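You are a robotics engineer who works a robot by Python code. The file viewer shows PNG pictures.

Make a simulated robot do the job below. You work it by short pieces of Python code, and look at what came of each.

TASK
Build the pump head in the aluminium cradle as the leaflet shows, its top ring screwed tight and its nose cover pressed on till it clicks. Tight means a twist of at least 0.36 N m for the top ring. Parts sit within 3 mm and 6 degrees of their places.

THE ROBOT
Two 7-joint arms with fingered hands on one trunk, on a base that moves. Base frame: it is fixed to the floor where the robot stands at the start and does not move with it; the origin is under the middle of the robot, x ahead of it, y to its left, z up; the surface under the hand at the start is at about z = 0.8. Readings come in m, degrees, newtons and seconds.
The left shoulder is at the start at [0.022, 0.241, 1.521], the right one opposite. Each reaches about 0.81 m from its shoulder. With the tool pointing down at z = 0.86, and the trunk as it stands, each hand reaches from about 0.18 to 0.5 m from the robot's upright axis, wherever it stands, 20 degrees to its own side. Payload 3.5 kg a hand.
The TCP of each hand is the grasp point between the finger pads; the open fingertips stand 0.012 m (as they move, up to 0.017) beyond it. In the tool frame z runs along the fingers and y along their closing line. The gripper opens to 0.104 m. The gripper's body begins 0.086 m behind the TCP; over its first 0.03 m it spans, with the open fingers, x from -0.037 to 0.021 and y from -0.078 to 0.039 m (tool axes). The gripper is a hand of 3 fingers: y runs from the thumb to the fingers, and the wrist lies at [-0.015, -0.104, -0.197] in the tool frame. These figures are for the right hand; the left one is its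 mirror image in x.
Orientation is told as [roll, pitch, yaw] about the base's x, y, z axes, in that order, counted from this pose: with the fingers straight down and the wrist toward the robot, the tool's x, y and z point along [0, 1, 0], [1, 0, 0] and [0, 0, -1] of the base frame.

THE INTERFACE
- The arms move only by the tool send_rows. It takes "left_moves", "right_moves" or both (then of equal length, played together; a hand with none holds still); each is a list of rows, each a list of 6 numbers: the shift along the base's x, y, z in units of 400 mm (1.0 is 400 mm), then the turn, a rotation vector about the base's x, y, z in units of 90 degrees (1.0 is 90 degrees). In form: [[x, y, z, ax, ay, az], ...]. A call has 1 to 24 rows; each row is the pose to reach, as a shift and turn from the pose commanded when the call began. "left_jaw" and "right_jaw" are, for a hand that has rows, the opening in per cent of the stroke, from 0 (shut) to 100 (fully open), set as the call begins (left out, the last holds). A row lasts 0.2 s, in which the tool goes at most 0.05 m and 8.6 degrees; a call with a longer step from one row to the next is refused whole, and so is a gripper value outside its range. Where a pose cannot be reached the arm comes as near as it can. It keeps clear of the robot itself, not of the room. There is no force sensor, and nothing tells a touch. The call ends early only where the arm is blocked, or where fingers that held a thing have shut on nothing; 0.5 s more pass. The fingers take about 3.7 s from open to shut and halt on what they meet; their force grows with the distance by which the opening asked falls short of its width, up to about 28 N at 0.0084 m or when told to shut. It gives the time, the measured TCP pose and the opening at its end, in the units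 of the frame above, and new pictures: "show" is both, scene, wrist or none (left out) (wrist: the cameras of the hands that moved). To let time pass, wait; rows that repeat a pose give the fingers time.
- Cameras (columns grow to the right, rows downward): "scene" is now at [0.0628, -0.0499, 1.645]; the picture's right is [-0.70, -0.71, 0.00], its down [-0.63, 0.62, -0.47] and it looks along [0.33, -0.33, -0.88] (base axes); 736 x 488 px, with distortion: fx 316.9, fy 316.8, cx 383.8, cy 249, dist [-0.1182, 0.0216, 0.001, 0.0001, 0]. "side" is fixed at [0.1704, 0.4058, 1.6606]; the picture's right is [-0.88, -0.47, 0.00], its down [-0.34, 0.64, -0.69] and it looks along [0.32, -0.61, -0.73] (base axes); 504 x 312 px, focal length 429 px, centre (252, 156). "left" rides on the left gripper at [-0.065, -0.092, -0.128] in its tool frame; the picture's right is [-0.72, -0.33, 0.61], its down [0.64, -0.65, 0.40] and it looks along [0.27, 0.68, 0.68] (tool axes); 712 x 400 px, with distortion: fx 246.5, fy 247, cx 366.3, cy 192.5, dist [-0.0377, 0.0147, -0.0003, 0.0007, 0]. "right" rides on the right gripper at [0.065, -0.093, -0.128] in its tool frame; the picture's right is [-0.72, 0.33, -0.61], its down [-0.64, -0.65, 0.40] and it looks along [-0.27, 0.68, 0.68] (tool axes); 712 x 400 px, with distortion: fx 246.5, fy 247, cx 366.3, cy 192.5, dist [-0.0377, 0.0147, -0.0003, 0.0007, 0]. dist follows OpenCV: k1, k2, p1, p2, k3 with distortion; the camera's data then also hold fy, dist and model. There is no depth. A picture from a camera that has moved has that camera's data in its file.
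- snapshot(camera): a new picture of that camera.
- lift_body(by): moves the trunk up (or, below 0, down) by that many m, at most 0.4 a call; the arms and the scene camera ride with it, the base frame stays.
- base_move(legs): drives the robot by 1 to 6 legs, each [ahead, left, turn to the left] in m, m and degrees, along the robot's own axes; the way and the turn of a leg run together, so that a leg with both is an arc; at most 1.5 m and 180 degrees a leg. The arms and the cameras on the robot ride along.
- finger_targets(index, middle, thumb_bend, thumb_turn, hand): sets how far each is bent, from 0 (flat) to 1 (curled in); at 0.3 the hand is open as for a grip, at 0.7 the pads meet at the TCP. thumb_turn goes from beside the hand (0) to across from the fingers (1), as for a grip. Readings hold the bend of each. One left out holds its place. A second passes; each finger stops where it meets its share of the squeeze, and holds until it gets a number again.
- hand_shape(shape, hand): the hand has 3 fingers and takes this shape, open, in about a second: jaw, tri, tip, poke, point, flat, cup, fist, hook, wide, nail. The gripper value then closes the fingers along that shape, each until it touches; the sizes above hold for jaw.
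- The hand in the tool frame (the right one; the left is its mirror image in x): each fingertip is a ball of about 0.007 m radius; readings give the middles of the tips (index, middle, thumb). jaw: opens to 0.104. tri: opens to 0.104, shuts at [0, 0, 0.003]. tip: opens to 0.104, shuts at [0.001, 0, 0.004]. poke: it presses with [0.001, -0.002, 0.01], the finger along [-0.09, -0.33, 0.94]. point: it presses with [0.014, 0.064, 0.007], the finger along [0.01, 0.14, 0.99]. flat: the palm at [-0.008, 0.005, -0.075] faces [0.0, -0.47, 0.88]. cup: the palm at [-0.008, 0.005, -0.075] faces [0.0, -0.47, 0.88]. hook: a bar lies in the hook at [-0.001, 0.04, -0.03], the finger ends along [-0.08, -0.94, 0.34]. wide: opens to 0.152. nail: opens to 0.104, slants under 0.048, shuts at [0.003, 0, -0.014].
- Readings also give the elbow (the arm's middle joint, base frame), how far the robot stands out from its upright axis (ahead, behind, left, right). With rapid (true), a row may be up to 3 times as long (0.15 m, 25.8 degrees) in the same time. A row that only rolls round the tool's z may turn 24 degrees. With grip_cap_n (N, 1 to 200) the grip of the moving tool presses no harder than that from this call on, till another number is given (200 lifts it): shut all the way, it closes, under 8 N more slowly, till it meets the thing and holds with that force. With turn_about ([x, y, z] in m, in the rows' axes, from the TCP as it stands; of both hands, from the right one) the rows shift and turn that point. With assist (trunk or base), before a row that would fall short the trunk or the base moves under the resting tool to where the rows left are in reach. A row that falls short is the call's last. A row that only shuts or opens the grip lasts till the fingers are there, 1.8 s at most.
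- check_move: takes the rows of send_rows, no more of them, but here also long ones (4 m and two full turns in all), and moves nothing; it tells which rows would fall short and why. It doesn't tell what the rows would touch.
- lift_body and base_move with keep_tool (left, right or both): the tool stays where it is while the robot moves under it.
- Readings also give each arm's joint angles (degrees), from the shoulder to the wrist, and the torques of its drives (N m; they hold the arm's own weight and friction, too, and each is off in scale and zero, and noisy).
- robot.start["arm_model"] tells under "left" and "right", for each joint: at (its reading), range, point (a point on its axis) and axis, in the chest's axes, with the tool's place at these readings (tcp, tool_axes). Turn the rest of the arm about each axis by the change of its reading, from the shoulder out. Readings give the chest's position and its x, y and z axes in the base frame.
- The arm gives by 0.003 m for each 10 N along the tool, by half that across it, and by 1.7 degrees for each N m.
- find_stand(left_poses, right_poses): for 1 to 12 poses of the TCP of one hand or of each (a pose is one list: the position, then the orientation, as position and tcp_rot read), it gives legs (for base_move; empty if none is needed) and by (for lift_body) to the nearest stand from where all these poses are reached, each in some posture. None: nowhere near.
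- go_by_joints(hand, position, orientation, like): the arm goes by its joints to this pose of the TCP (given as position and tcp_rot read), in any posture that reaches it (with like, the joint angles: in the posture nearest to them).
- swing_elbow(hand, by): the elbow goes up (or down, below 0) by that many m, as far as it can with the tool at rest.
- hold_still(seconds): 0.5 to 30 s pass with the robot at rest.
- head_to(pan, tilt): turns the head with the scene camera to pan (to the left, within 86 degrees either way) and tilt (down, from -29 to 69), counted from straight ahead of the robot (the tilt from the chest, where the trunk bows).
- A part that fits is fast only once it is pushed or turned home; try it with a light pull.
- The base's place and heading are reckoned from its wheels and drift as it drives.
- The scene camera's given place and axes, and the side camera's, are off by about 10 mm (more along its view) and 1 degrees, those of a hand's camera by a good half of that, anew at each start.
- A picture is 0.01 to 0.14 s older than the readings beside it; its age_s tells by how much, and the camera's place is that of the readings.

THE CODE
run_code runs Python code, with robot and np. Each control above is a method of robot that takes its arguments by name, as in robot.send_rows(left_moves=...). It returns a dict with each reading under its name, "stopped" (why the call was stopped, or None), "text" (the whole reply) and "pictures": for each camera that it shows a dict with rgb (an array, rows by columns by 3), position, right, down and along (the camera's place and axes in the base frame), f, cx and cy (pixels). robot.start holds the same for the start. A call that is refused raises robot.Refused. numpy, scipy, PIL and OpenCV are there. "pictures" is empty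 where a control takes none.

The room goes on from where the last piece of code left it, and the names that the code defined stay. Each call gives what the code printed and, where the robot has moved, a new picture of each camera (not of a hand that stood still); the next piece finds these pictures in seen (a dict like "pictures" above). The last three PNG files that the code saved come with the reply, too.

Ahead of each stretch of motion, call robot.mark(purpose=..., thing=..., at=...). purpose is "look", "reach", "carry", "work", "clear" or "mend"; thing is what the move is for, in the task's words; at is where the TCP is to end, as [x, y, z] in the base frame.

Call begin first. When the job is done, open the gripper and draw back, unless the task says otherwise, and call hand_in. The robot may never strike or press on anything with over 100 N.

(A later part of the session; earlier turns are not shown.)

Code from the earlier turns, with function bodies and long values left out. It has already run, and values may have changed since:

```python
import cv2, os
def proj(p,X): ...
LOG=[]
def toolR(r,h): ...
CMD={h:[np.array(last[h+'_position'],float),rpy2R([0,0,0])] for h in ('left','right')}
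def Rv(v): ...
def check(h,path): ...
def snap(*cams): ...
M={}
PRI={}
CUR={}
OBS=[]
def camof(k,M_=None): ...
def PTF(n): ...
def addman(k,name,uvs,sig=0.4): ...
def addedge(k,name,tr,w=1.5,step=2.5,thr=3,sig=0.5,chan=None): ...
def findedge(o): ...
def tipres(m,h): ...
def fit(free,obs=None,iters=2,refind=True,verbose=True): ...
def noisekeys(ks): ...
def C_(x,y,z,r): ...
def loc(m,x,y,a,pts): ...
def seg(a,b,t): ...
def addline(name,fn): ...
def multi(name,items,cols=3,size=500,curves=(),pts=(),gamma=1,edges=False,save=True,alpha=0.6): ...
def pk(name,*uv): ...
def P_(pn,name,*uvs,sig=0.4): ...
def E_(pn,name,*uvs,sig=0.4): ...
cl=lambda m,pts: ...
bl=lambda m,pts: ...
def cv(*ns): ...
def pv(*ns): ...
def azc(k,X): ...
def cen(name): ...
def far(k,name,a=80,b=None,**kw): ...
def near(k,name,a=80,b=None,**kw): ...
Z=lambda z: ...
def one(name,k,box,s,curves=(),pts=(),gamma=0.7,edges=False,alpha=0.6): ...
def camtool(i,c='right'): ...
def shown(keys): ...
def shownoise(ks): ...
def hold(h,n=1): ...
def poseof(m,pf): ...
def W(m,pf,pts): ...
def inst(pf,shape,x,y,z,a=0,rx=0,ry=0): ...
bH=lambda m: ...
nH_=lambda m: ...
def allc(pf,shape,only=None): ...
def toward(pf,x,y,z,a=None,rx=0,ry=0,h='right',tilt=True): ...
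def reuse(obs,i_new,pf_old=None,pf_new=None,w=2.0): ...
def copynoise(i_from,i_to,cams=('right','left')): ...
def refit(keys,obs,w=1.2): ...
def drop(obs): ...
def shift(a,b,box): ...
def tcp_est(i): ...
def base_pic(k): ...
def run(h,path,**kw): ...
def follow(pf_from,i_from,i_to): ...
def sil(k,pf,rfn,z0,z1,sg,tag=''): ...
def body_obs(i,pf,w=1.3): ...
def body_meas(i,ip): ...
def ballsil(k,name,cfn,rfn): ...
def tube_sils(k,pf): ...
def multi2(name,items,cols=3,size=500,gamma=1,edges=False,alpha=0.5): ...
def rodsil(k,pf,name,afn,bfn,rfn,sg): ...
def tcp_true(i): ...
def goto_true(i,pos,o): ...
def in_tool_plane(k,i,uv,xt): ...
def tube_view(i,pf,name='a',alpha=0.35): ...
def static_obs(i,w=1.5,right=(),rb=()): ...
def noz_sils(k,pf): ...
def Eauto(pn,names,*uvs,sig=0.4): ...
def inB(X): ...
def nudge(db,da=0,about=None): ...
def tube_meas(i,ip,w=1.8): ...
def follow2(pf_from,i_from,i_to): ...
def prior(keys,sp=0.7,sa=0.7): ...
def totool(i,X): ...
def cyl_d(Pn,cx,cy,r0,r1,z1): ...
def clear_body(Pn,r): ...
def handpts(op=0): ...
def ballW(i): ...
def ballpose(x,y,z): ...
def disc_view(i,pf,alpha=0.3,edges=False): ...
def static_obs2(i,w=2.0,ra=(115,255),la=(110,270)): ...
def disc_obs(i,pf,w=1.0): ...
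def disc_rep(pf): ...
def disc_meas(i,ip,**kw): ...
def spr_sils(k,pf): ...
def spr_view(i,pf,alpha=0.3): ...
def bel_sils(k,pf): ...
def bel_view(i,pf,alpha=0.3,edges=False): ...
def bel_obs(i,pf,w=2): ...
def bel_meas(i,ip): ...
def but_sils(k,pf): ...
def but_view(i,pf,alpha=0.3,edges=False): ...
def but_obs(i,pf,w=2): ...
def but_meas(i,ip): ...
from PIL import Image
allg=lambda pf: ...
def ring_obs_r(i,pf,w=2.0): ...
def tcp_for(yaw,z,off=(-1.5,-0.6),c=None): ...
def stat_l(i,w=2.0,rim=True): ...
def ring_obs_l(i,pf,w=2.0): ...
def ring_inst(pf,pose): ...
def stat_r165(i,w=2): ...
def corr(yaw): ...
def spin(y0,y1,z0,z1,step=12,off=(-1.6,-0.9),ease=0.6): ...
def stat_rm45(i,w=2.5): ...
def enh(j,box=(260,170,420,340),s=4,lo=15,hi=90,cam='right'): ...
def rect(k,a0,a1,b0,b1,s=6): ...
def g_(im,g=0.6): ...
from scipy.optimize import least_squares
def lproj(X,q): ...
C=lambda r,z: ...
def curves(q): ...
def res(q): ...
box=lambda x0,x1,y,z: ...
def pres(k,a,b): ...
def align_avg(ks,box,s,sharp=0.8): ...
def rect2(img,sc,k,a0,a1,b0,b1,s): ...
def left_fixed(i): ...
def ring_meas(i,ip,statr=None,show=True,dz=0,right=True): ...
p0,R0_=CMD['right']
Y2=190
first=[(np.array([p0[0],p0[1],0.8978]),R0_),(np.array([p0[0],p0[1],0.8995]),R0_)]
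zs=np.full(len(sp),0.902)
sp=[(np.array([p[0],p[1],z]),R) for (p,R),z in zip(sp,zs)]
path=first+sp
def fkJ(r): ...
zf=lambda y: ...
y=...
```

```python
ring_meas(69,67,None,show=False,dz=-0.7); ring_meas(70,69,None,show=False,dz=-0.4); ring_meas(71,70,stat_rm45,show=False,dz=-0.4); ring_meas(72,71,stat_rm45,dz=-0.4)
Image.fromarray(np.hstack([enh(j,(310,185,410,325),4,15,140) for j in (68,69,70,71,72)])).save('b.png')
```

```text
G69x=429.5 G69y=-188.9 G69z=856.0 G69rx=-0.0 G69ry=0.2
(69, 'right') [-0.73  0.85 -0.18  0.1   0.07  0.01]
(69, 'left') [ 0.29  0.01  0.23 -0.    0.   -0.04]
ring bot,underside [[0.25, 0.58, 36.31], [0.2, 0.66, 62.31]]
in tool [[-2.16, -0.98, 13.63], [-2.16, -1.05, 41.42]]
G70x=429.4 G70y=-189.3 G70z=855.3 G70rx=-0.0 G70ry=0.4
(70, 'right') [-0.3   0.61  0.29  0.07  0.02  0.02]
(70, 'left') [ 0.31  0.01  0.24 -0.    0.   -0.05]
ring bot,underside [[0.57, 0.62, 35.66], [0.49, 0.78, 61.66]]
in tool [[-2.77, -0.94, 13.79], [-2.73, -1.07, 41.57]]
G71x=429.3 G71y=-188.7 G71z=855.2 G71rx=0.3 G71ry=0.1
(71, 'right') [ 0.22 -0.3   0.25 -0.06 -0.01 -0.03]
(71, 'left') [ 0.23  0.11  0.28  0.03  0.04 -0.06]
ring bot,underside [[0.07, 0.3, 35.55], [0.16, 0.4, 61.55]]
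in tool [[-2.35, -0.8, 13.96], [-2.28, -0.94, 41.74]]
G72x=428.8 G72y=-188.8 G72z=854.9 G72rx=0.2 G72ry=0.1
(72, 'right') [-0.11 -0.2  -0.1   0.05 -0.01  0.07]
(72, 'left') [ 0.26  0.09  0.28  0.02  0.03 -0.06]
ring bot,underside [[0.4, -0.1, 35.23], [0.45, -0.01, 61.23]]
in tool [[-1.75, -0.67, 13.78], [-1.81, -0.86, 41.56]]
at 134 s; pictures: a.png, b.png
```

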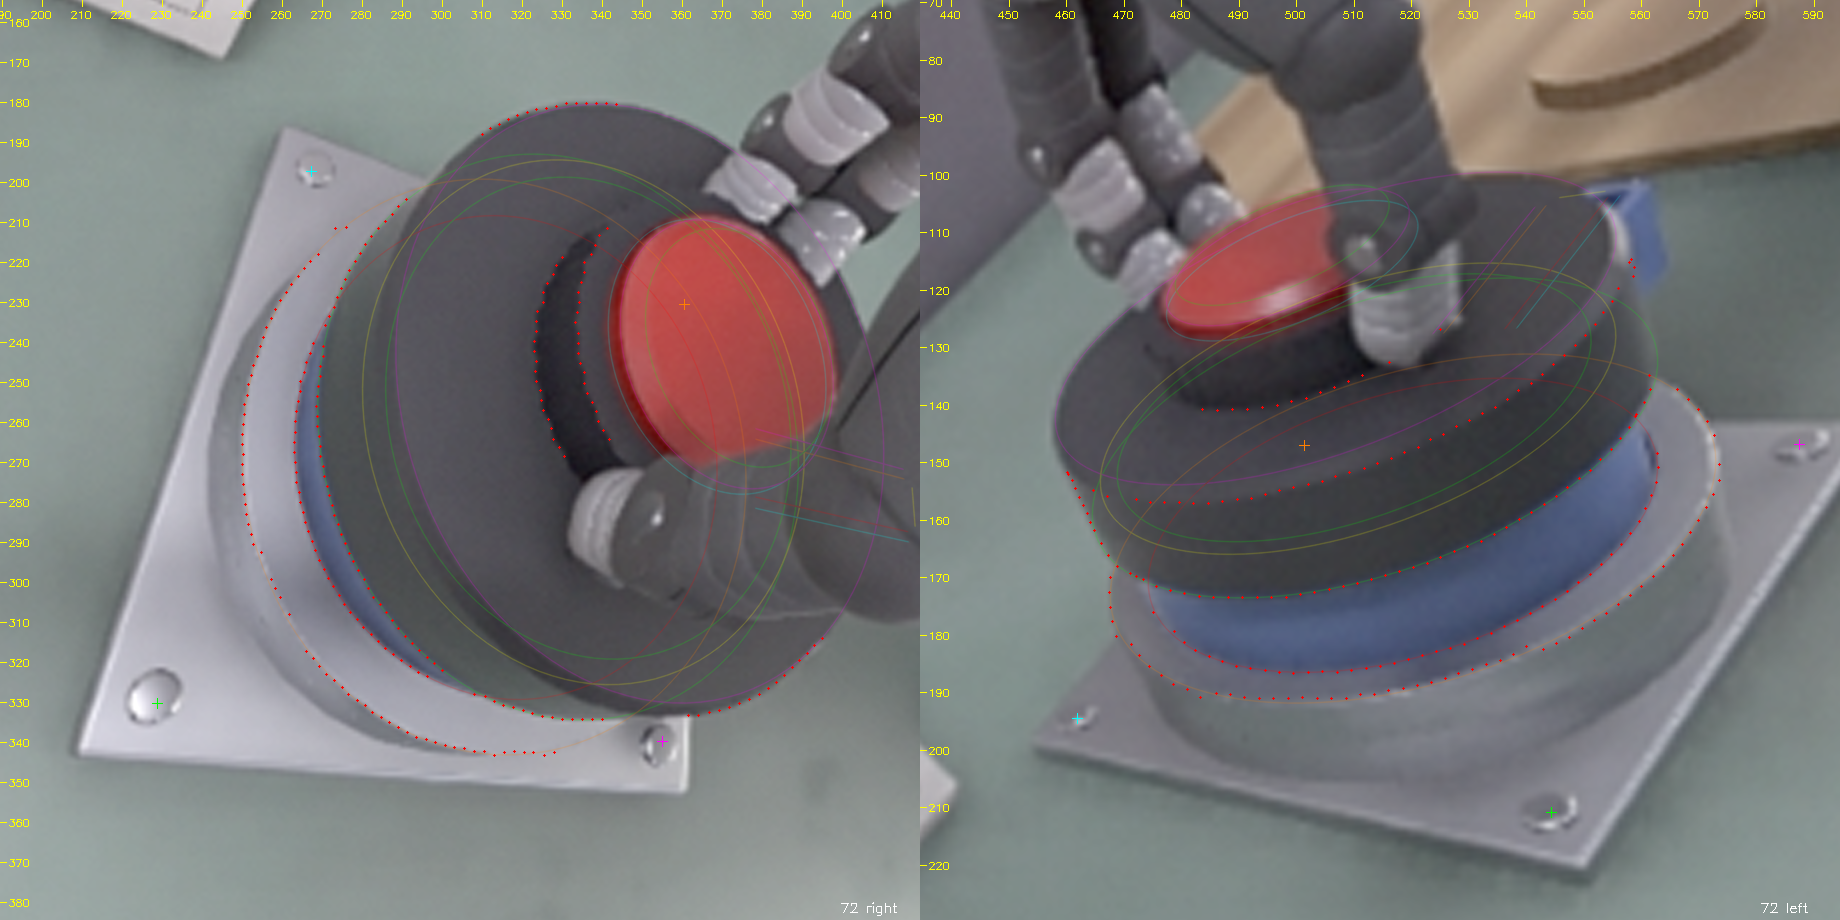

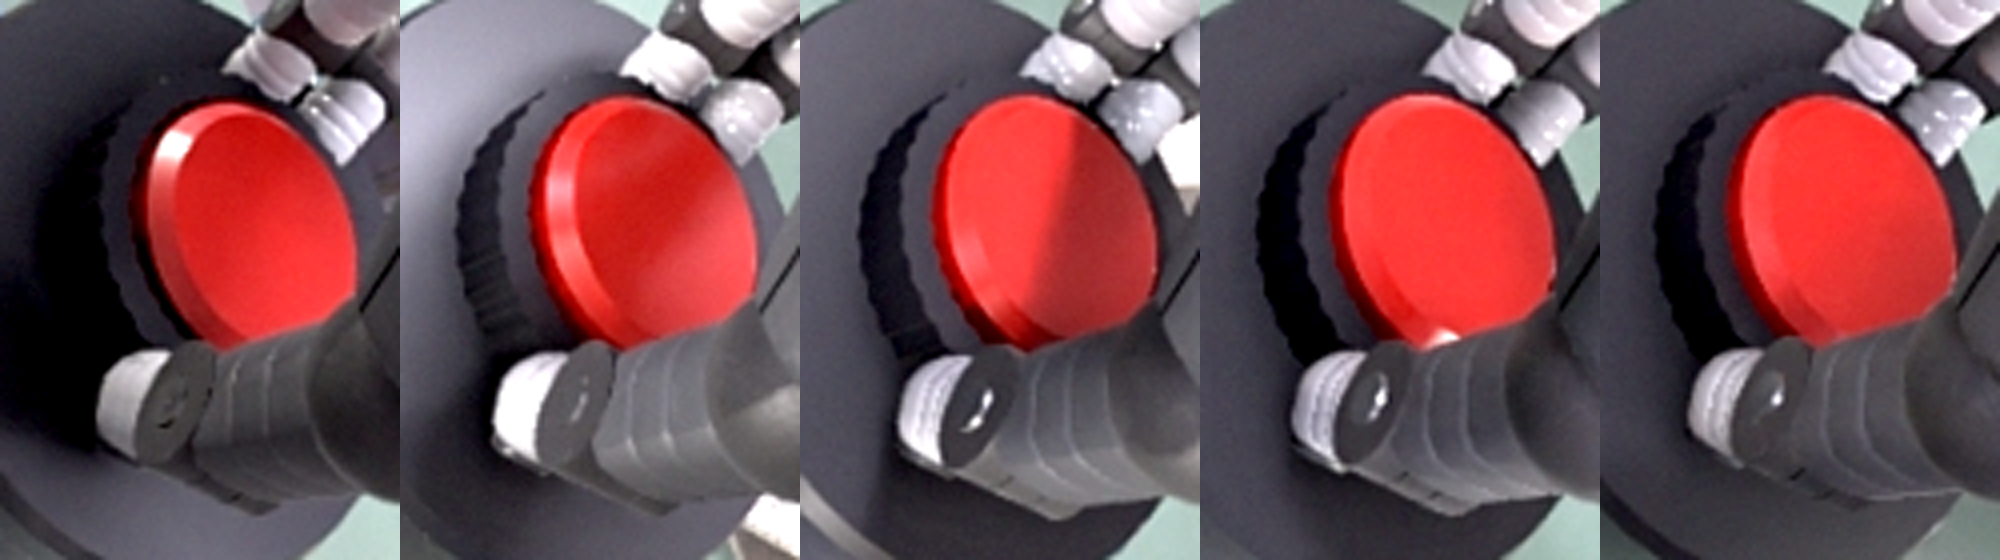

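```python
from scipy.ndimage import map_coordinates, gaussian_filter1d
def scallop(j,pf,name='nk',a0=-60,a1=15):
    k=(j,'right'); p=camof(k); im=p['rgb'].astype(float).mean(2); z=azc(k,cen(pf+name))+180
    aa=np.arange(a0,a1,0.25); X=CUR[pf+name](M,z+aa); uv=proj(p,X); tn=np.gradient(uv,axis=0); tn/=np.linalg.norm(tn,axis=1)[:,None]; n=np.c_[tn[:,1],-tn[:,0]]
    ss=np.arange(-3,3.01,0.1); P=uv[:,None]+ss[None,:,None]*n[:,None]; V=map_coordinates(im,[P[...,1],P[...,0]],order=3)
    lo,hi=gaussian_filter1d(V[:,:6].mean(1),30),gaussian_filter1d(V[:,-6:].mean(1),30)
    e=((V[:,12:-12]-lo[:,None])/(hi-lo)[:,None]).sum(1)*0.1; e-=np.polyval(np.polyfit(aa,e,2),aa)
    return aa,e,V
rows=[]
for j,pf in((62,'G62'),(63,'G63'),(66,'G66'),(67,'G67'),(68,'G67'),(69,'G69'),(70,'G70'),(71,'G71'),(72,'G72')):
    out=[];vs=[]
    for nm in('nk','co'):
        aa,e,V=scallop(j,pf,nm); Ns=np.arange(20,60); A_=np.array([np.mean(e*np.exp(-1j*np.radians(aa+22.5)*N)) for N in Ns]); b=Ns[np.abs(A_).argmax()]
        c=A_[list(Ns).index(34)]; out.append('%s bestN %d amp %.2f phase %.0f'%(nm,b,2*abs(c),np.degrees(np.angle(c))))
        v=V.T; vs.append(cv2.resize(np.clip((v-v.min())/(v.max()-v.min())*255,0,255).astype(np.uint8),(800,80)))
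    print(j,out); rows.append(np.hstack(vs))
Image.fromarray(np.vstack(rows)).save('a.png')
Image.fromarray(np.hstack([enh(j,(545,92,570,124),10,15,200,'left') for j in (58,66,67,69,70,71,72)])).save('b.png')
```

```text
62 ['nk bestN 38 amp 0.13 phase -70', 'co bestN 36 amp 0.34 phase -8']
63 ['nk bestN 34 amp 0.59 phase -145', 'co bestN 36 amp 0.57 phase -106']
66 ['nk bestN 36 amp 0.32 phase -121', 'co bestN 36 amp 0.31 phase -113']
67 ['nk bestN 36 amp 0.47 phase 50', 'co bestN 36 amp 0.41 phase 117']
68 ['nk bestN 37 amp 0.37 phase 47', 'co bestN 36 amp 0.51 phase 106']
69 ['nk bestN 36 amp 0.27 phase 42', 'co bestN 35 amp 0.46 phase 52']
70 ['nk bestN 36 amp 0.23 phase 24', 'co bestN 36 amp 0.36 phase 23']
71 ['nk bestN 36 amp 0.25 phase 76', 'co bestN 36 amp 0.41 phase 77']
72 ['nk bestN 36 amp 0.30 phase 112', 'co bestN 35 amp 0.46 phase 104']
at 134 s; pictures: a.png, b.png
```

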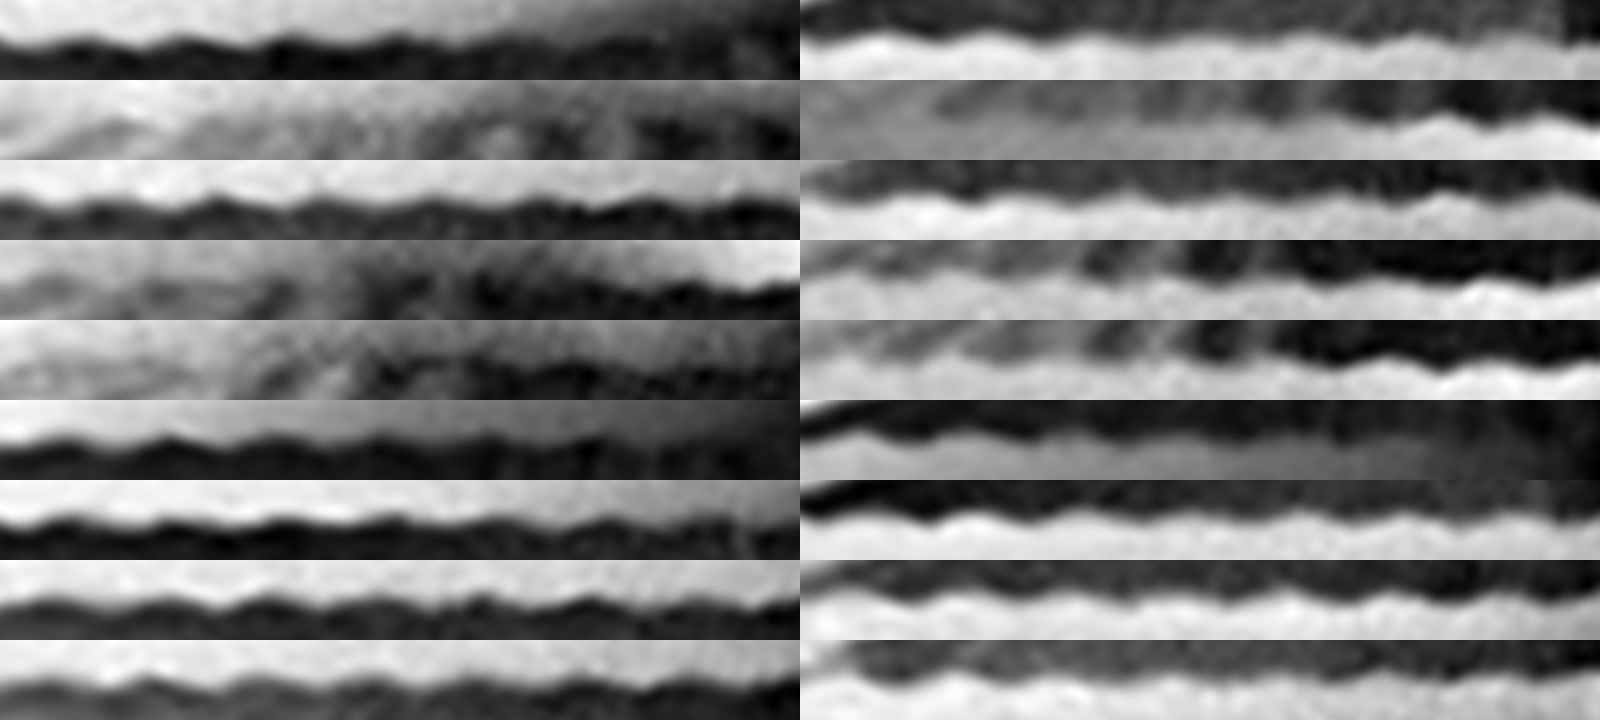

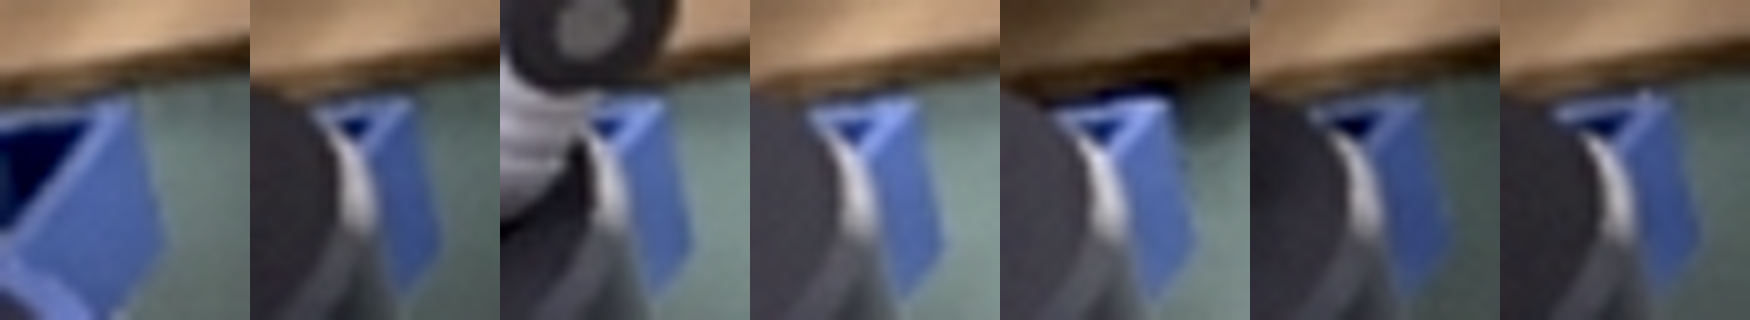

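```python
def windback(y0,y1,zt,tag,jaw=45):
    p0,R0_=CMD['right']
    first=[(np.array([p0[0],p0[1],zt]),R0_),(np.array([p0[0],p0[1],zt+0.0012]),R0_)]
    sp=spin(y0,y1,zt,zt,step=22,ease=0.5)
    zs=np.full(len(sp),zt+0.004); zs[0]=zt+0.0027; zs[-3:]=[zt+0.0028,zt+0.0013,zt]
    path=first+[(np.array([p[0],p[1],z]),R) for (p,R),z in zip(sp,zs)]
    check('right',path)
    robot.mark(purpose='reach',thing='top ring',at=[float(x) for x in path[-1][0]])
    r=run('right',path,jaw=jaw,tag=tag,show='wrist'); snap('left'); return r
windback(-45,185,0.8958,'wind back 2')
ring_meas(73,72,stat_r165)
```

```text
every row is in reach
right fingertips at the last pose, as now bent (base frame): [[0.398, -0.198, 0.892], [0.397, -0.181, 0.892], [0.463, -0.187, 0.893]]
LOG 73 wind back 2 rows 14 cmd [ 0.4276 -0.1891  0.8958] [   0.    0. -175.] err mm [-0.2 -1.4  0.8]
t=138.8 stopped=None
 right pos [0.4274, -0.1905, 0.8966] rot [-0.2, -0.2, -174.9] w 0.067 q [87.4, 25.3, -104.6, 72.9, 113.0, -98.0, -138.8]
   tips [[0.0065, 0.0403, 0.004], [-0.0109, 0.0412, 0.0039], [0.0002, -0.0424, 0.0035]] bend [0.44, 0.44, 0.44, 0.99]
   tq [10.63, 1.09, 4.6, 0.26, -0.04, -0.38, -0.16]
 chest [0.0372, -0.0006, 1.2403] base [-0.0013, 0.0015, -0.1]
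G73x=428.0 G73y=-189.4 G73z=855.7 G73rx=-0.5 G73ry=0.4
(73, 'right') [ 0.21  0.34 -0.35 -0.03 -0.04  0.12]
(73, 'left') [ 0.3   0.02  0.24 -0.    0.01 -0.05]
ring bot,underside [[1.25, -0.66, 36.02], [0.98, -0.56, 62.02]]
in tool [[-0.14, -0.29, 13.46], [0.21, -0.16, 41.24]]
at 139 s; pictures: scene, right, side, a.png
```

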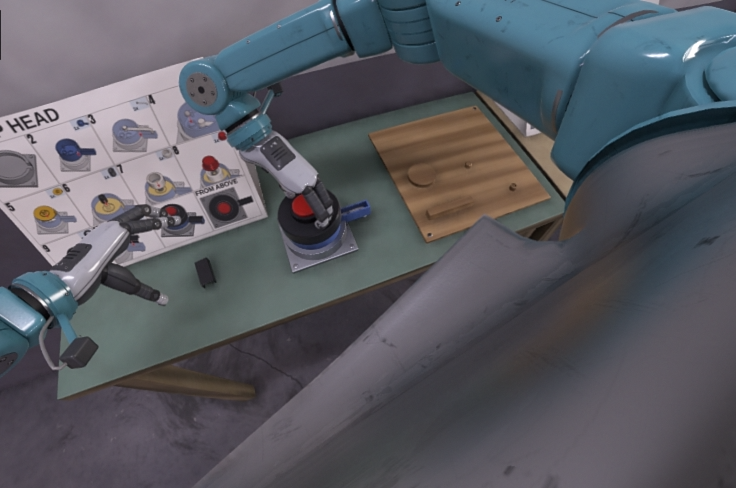

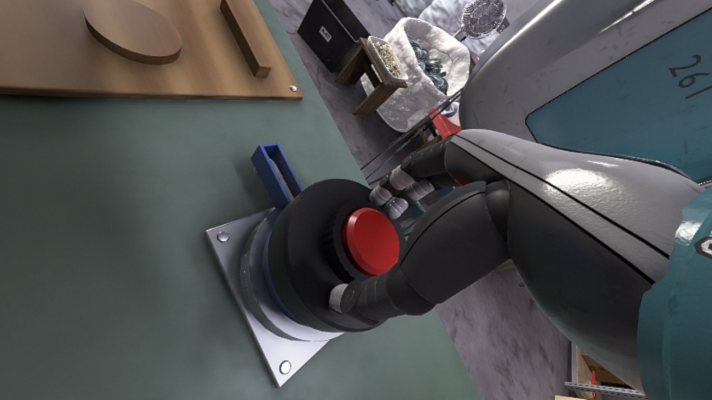

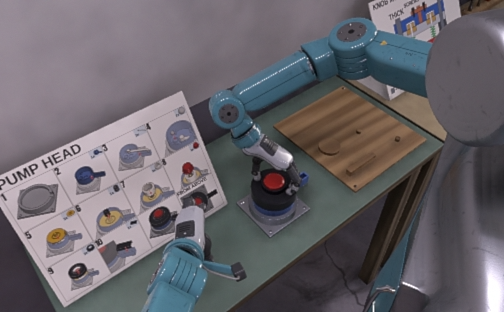

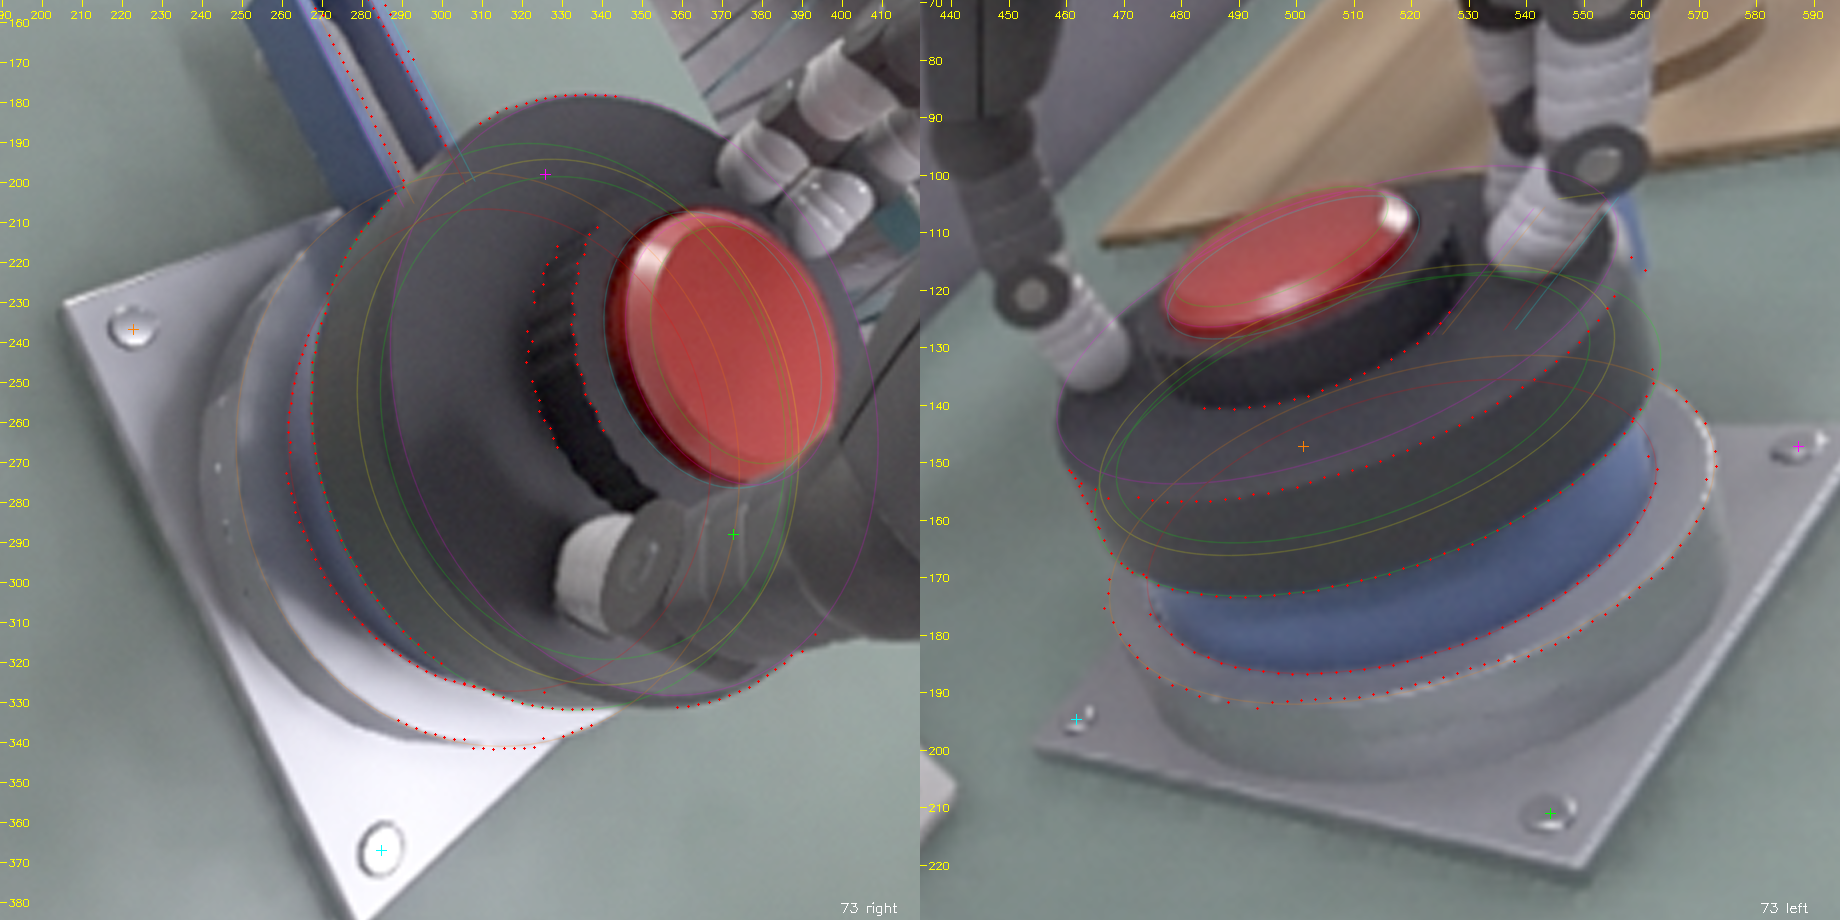

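```python
def phase(j,pf):
    out=[]
    for nm in('nk','co'):
        aa,e,V=scallop(j,pf,nm); c=np.mean(e*np.exp(-1j*np.radians(aa+22.5)*36)); out.append((round(2*abs(c),2),round(np.degrees(np.angle(c))/36,1)))
    return out
def ring_quick(i,ip):
    kr=(i,'right'); noisekeys([kr]); pf='G%d'%i; KK=ring_inst(pf,follow2('G%d'%ip,ip,i)); n0=len(OBS)
    near(kr,pf+'bot',65,65,w=2.5); far(kr,pf+'sk',-75,110,w=2.5); near(kr,pf+'nk',60,10,w=2.5); near(kr,pf+'co',70,10,w=2.5); far(kr,pf+'sk',115,-80,w=2.5)
    PRI[pf+'rx']=(0,0.4); PRI[pf+'ry']=(0,0.4)
    refit(KK,OBS[n0:]); print('   in tool',totool(i,W(M,pf,[[0,0,M['Gh2']]])).round(1).tolist(),'scallops (amp, deg)',phase(i,pf))
print(phase(73,'G73'))
run('right',hold('right',1),jaw=0,grip_cap_n=22,tag='regrip ring',show='wrist'); ring_quick(74,73)
zf=lambda y:0.8950-0.003*(185-y)/360
robot.mark(purpose='work',thing='top ring',at=[float(x) for x in spin(185,90,zf(185),zf(90))[-1][0]])
r=run('right',spin(185,150,zf(185),zf(150),step=10,ease=0.8),tag='screw 3',show='wrist'); snap('left'); YAW=150
print('   torque estimate',round((r['right_joint torques'][6]+0.185)/0.8,2)); ring_quick(75,74)
Image.fromarray(np.hstack([enh(j,(310,185,410,325),5,15,140) for j in (73,74,75)])).save('b.png')
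```

```text
[(np.float64(0.63), np.float64(-2.5)), (np.float64(0.63), np.float64(-0.7))]
LOG 74 regrip ring rows 1 cmd [ 0.4276 -0.1891  0.8958] [   0.    0. -175.] err mm [ 1.1 -1.   0.3]
t=140.5 stopped=None
 right pos [0.4287, -0.1901, 0.8961] rot [0.0, 0.0, -175.1] w 0.0501 q [87.5, 25.3, -104.7, 72.9, 112.9, -97.9, -138.6]
   tips [[0.0058, 0.0315, 0.0039], [-0.0114, 0.0306, 0.0044], [-0.0003, -0.0354, 0.003]] bend [0.51, 0.51, 0.5, 1.0]
   tq [10.31, 1.21, 5.04, 0.81, 0.25, -0.03, -0.19]
 chest [0.0372, -0.0008, 1.2403] base [-0.0013, 0.0015, -0.1]
   in tool [[-1.1, -0.3, 13.7]] scallops (amp, deg) [(np.float64(0.46), np.float64(-2.5)), (np.float64(0.6), np.float64(-0.9))]
LOG 75 screw 3 rows 4 cmd [ 0.4267 -0.1884  0.8947] [  0.   0. 150.] err mm [ 0.1 -0.1  1.5]
t=141.7 stopped=None
 right pos [0.4268, -0.1885, 0.8962] rot [0.0, 0.1, 150.2] w 0.0488 q [86.0, 34.5, -102.3, 76.7, 121.4, -84.0, -114.4]
   tips [[0.0066, 0.0317, 0.0045], [-0.0114, 0.0306, 0.0044], [-0.001, -0.0353, 0.0031]] bend [0.52, 0.51, 0.5, 1.0]
   tq [9.97, 0.81, 5.03, 0.56, 0.25, 0.14, -0.18]
 chest [0.0357, -0.0001, 1.2405] base [-0.0013, 0.0015, -0.1]
   torque estimate 0.01
   in tool [[-1.9, -0.6, 13.4]] scallops (amp, deg) [(np.float64(0.56), np.float64(4.4)), (np.float64(1.76), np.float64(-3.9))]
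at 142 s; pictures: scene, right, side, b.png
```

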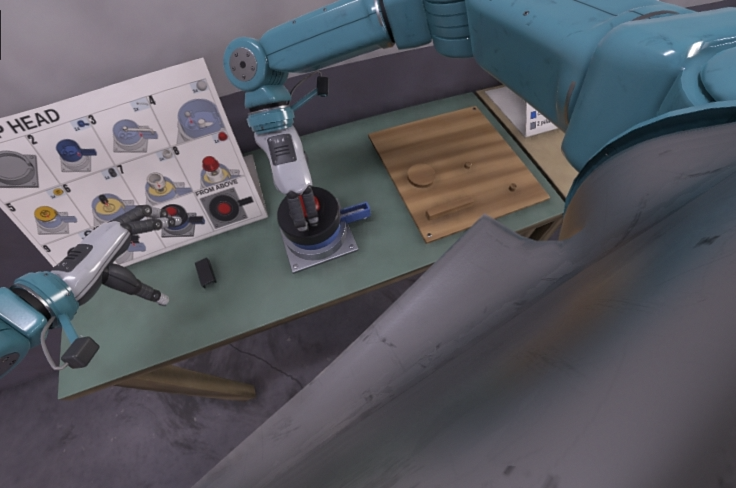

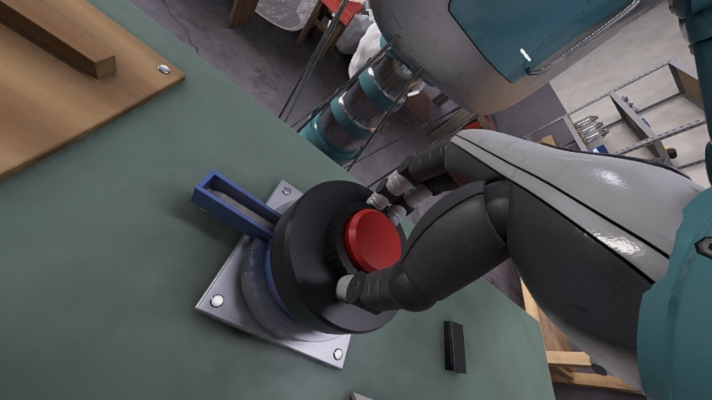

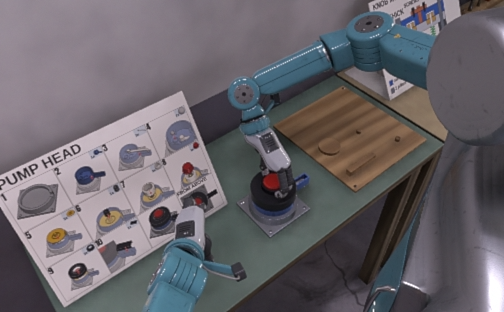

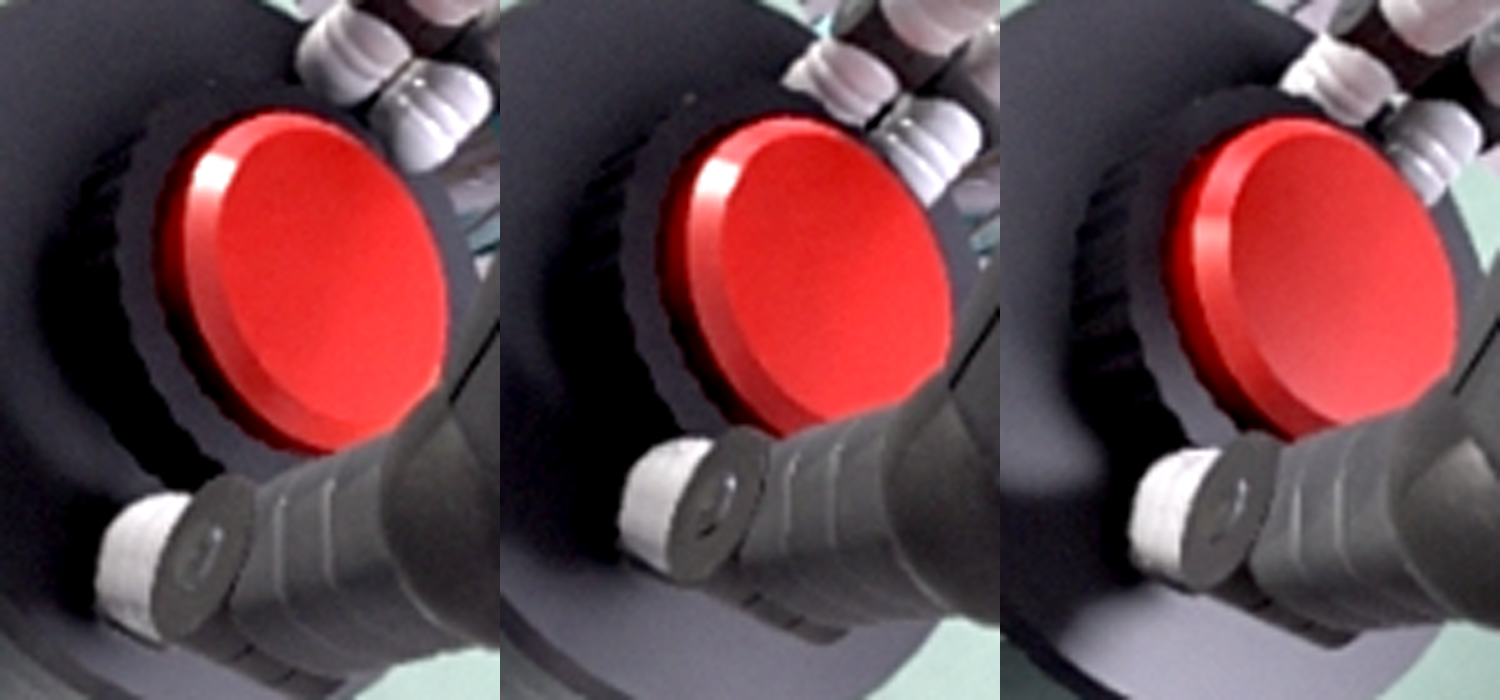

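```python
def fkall(r):
    q=np.array(r['right_joint angles']); am=robot.start['arm_model']['right']; C=np.array(r['chest axes']).T
    R=np.eye(3); t=np.zeros(3); ax_=[];pt=[];Rs=[]
    for a,p,at,qq in zip(am['axis'],am['point'],am['at'],q):
        a=R@np.array(a); p=R@np.array(p)+t; ax_.append(C@a);pt.append(C@p); D=Rv(a*np.radians(qq-at)); R=D@R; t=D@(t-p)+p; Rs.append(C@R)
    return np.array(ax_),np.array(pt),Rs
def Yg(r):
    ax_,pt,Rs=fkall(r); Y=np.zeros((7,21)); up=np.array([0,0,9.81])
    for i in range(7):
        for l in range(i,7): Y[i,3*l:3*l+3]=np.cross(Rs[l].T,up)@ax_[i]
    return Y
free=[0,1,2,3,4,11,12,13,15,16,17,20,21,24,25,26,28,29,32,33,34,37,38,39,41,42,44,45,46,48,51,52,53,55,57,58,59,62,63,64,67,73]
Ys=np.array([Yg(LOG[j][1]) for j in free]); Ts=np.array([LOG[j][1]['right_joint torques'] for j in free])
sg=np.array([.5,.5,.35,.35,.08,.08,.03])
def tm(x,Y): return (Y@x[:21])*(1+x[21:28])+x[28:35]
sol=least_squares(lambda x:np.r_[((tm(x,Ys)-Ts)/sg).ravel(),x[:21]/3,x[21:28]/0.06,x[28:35]/(sg*2)],np.zeros(35)); XG=sol.x
rs=tm(XG,Ys)-Ts; sg=rs.std(0)*1.1; print('resid',sg.round(3),'scale',XG[21:28].round(3),'off',XG[28:].round(2))
def wrench(j):
    r=LOG[j][1] if isinstance(j,int) else j; d=(np.array(r['right_joint torques'])-tm(XG,Yg(r)))/(1+XG[21:28]); _,J,_,_=fkJ(r); R=toolR(r,'right')
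    J=np.c_[J[:,:3]@R,J[:,3:]@R]; P=np.diag(1/np.array([6,6,15,.25,.2,2])**2); H=J.T@(J/sg[:,None]**2)+P; x=np.linalg.solve(H,J.T@(d/sg**2))
    print(j if isinstance(j,int) else '','dtau',d.round(2),'| hand exerts (tool axes) F',x[:3].round(1),'T',x[3:].round(2),'sd Tz %.2f'%np.sqrt(np.linalg.inv(H)[5,5]),'sdFz %.1f'%np.sqrt(np.linalg.inv(H)[2,2])); return x
for j in (10,36,56,64,65,66,67,68,69,70,71,72,73,74,75): wrench(j)
```

```text
resid [0.358 0.505 0.269 0.261 0.108 0.061 0.026] scale [-0.216  0.108  0.024  0.043  0.043 -0.053 -0.013] off [-1.01  1.38 -0.19  0.3  -0.01  0.03 -0.23]
10 dtau [-2.84 -0.34 -2.12 -1.89 -0.91 -0.15 -0.06] | hand exerts (tool axes) F [-0.9 -0.6  8.3] T [-0.07  0.17 -0.06] sd Tz 0.10 sdFz 0.6
36 dtau [-2.17  0.62 -1.25 -0.6   0.47  0.41 -0.04] | hand exerts (tool axes) F [0.1 0.4 5.9] T [ 0.09  0.08 -0.05] sd Tz 0.10 sdFz 0.8
56 dtau [-0.84  0.05 -0.79 -0.42  0.15  0.02  0.01] | hand exerts (tool axes) F [0.2 0.3 2.9] T [-0.08  0.01  0.02] sd Tz 0.10 sdFz 0.9
64 dtau [ 0.09  0.43  0.26  0.3   0.13 -0.01  0.02] | hand exerts (tool axes) F [ 0.1  0.6 -0.8] T [ 0.08 -0.07  0.06] sd Tz 0.08 sdFz 0.6
65 dtau [-1.79 -0.74 -0.69 -0.5  -0.34  0.25 -0.08] | hand exerts (tool axes) F [-0.5 -0.7  4.3] T [-0.16  0.08 -0.08] sd Tz 0.08 sdFz 0.6
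66 dtau [-1.35 -0.42 -1.74 -1.25  0.5   0.34  0.01] | hand exerts (tool axes) F [1.7 0.7 6.7] T [ 0.01 -0.17  0.13] sd Tz 0.10 sdFz 0.8
67 dtau [-0.88 -0.38 -0.53 -0.31 -0.26  0.03 -0.02] | hand exerts (tool axes) F [ 0.4 -0.4  2.2] T [-0.11  0.08 -0.07] sd Tz 0.08 sdFz 0.6
68 dtau [-0.36 -1.17 -0.13 -0.43 -0.16  0.59 -0.06] | hand exerts (tool axes) F [-1.2 -2.2  2.7] T [-0.13  0.06 -0.01] sd Tz 0.08 sdFz 0.6
69 dtau [-1.08  0.31 -0.26 -0.44 -0.28  0.19 -0.03] | hand exerts (tool axes) F [-0.8 -0.2  2.6] T [-0.07 -0.03  0.05] sd Tz 0.10 sdFz 0.7
70 dtau [-1.74 -0.2  -1.02  0.54  0.22 -0.25  0.07] | hand exerts (tool axes) F [ 1.8 -0.3  2.5] T [-0.01 -0.03  0.06] sd Tz 0.12 sdFz 1.0
71 dtau [-1.44 -0.41 -1.05  0.41  0.5  -0.07  0.04] | hand exerts (tool axes) F [ 0.7 -2.1  1.7] T [-0.04 -0.07  0.13] sd Tz 0.09 sdFz 0.9
72 dtau [-1.89 -1.08 -1.05  0.14  0.86  0.12 -0.02] | hand exerts (tool axes) F [-0.7 -2.7  2.6] T [ 0.01 -0.14  0.18] sd Tz 0.10 sdFz 0.8
73 dtau [-0.3  -0.39 -0.84 -0.04 -0.28  0.06  0.02] | hand exerts (tool axes) F [ 0.2 -0.1  1.8] T [ 0.03  0.14 -0.07] sd Tz 0.08 sdFz 0.6
74 dtau [-0.71 -0.27 -0.41  0.5   0.    0.43 -0.01] | hand exerts (tool axes) F [-1.3  0.6  2.4] T [0.17 0.05 0.02] sd Tz 0.08 sdFz 0.6
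75 dtau [-0.59 -1.01 -0.78  0.01 -0.2   0.44  0.  ] | hand exerts (tool axes) F [-1.6  0.4  3.2] T [0.11 0.11 0.02] sd Tz 0.09 sdFz 0.6
at 142 s; pictures: none, as the robot has not moved
```

```python
robot.mark(purpose='work',thing='top ring',at=[float(x) for x in spin(150,95,zf(150),zf(95))[-1][0]])
r=run('right',spin(150,95,zf(150),zf(95),step=11,ease=0.8),tag='screw 3',show='wrist'); snap('left'); YAW=95
wrench(76); ring_quick(76,75)
Image.fromarray(np.hstack([enh(j,(310,185,410,325),5,15,140) for j in (74,75,76)])).save('b.png')
```

```text
LOG 76 screw 3 rows 6 cmd [ 0.4264 -0.1871  0.8942] [ 0.  0. 95.] err mm [-0.6 -0.5  1.6]
t=143.4 stopped=None
 right pos [0.4258, -0.1876, 0.8958] rot [-0.1, -0.2, 95.4] w 0.0479 q [86.2, 52.6, -104.5, 98.2, 117.1, -48.1, -67.3]
   tips [[0.0073, 0.0316, 0.0033], [-0.0116, 0.0319, 0.0045], [-0.0038, -0.0354, 0.0032]] bend [0.52, 0.51, 0.5, 1.0]
   tq [7.68, 2.7, 6.43, 0.35, 0.58, 0.45, -0.05]
 chest [0.0368, -0.0, 1.2393] base [-0.0013, 0.0015, -0.1]
76 dtau [-1.14  0.23 -0.02 -0.71  0.14  0.32  0.13] | hand exerts (tool axes) F [-1.1  0.2  2.4] T [-0.3   0.08  0.18] sd Tz 0.10 sdFz 0.7
   in tool [[-2.7, -0.9, 13.3]] scallops (amp, deg) [(np.float64(0.29), np.float64(1.0)), (np.float64(0.49), np.float64(1.1))]
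at 143 s; pictures: scene, right, side, b.png
```

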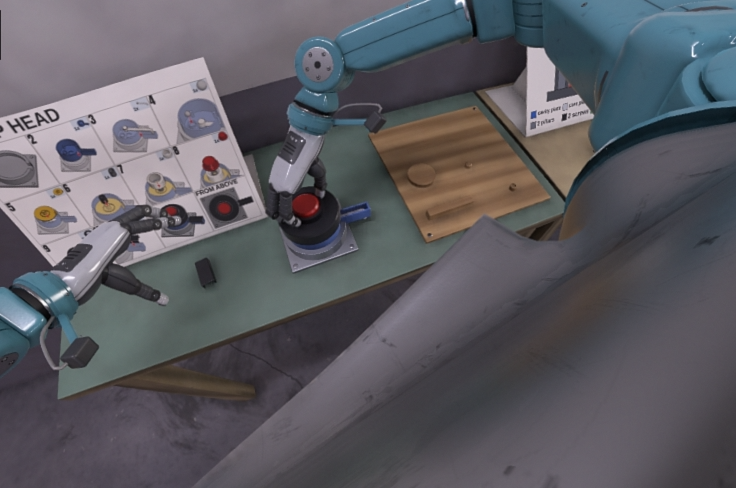

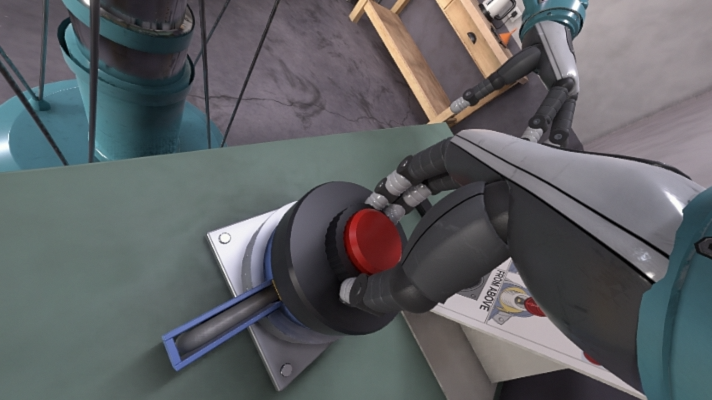

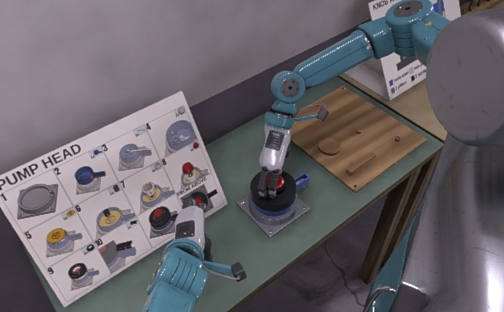

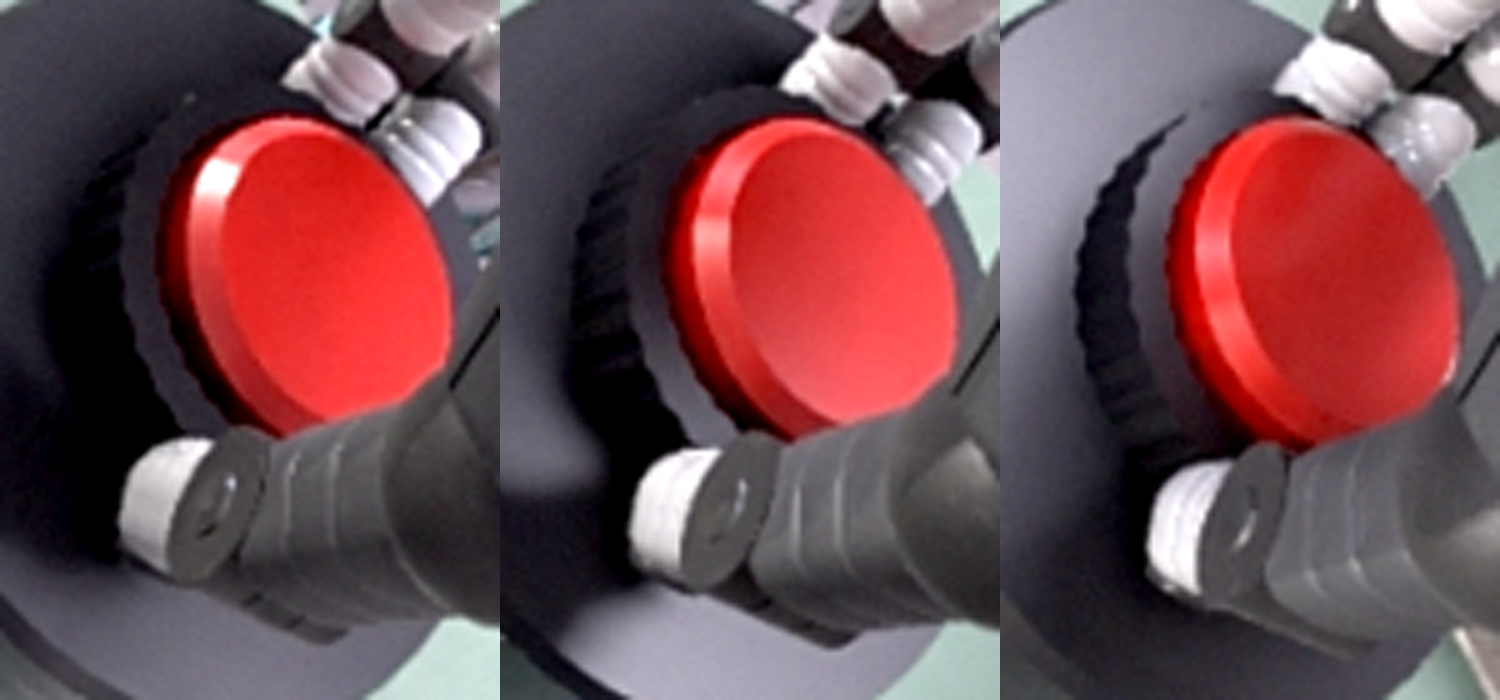

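```python
robot.mark(purpose='work',thing='top ring',at=[float(x) for x in spin(95,80,zf(95),zf(80))[-1][0]])
r=run('right',spin(95,80,zf(95),zf(80),step=6,ease=1),tag='tighten',show='wrist'); snap('left'); YAW=80
wrench(77); ring_quick(77,76)
Image.fromarray(np.hstack([enh(j,(310,185,410,325),5,15,140) for j in (75,76,77)])).save('b.png')
```

```text
LOG 77 tighten rows 3 cmd [ 0.4266 -0.1868  0.8941] [ 0.  0. 80.] err mm [ 0.  -0.   1.5]
t=144.5 stopped=None
 right pos [0.4266, -0.1868, 0.8956] rot [0.1, -0.3, 80.7] w 0.0467 q [87.8, 56.2, -107.8, 104.9, 107.7, -37.8, -47.5]
   tips [[0.0074, 0.0301, 0.0044], [-0.011, 0.0312, 0.0038], [-0.0028, -0.0344, 0.0037]] bend [0.53, 0.51, 0.55, 1.0]
   tq [7.56, 2.12, 5.78, 0.68, 0.54, 0.42, 0.22]
 chest [0.0369, -0.0, 1.2393] base [-0.0013, 0.0015, -0.1]
77 dtau [-0.62 -0.19 -0.64 -0.52  0.23  0.12  0.41] | hand exerts (tool axes) F [-0.   0.8  2. ] T [0.03 0.09 0.45] sd Tz 0.11 sdFz 0.8
   in tool [[-3.7, -1.4, 13.3]] scallops (amp, deg) [(np.float64(0.28), np.float64(-2.4)), (np.float64(0.48), np.float64(-2.4))]
at 144 s; pictures: scene, right, side, b.png
```

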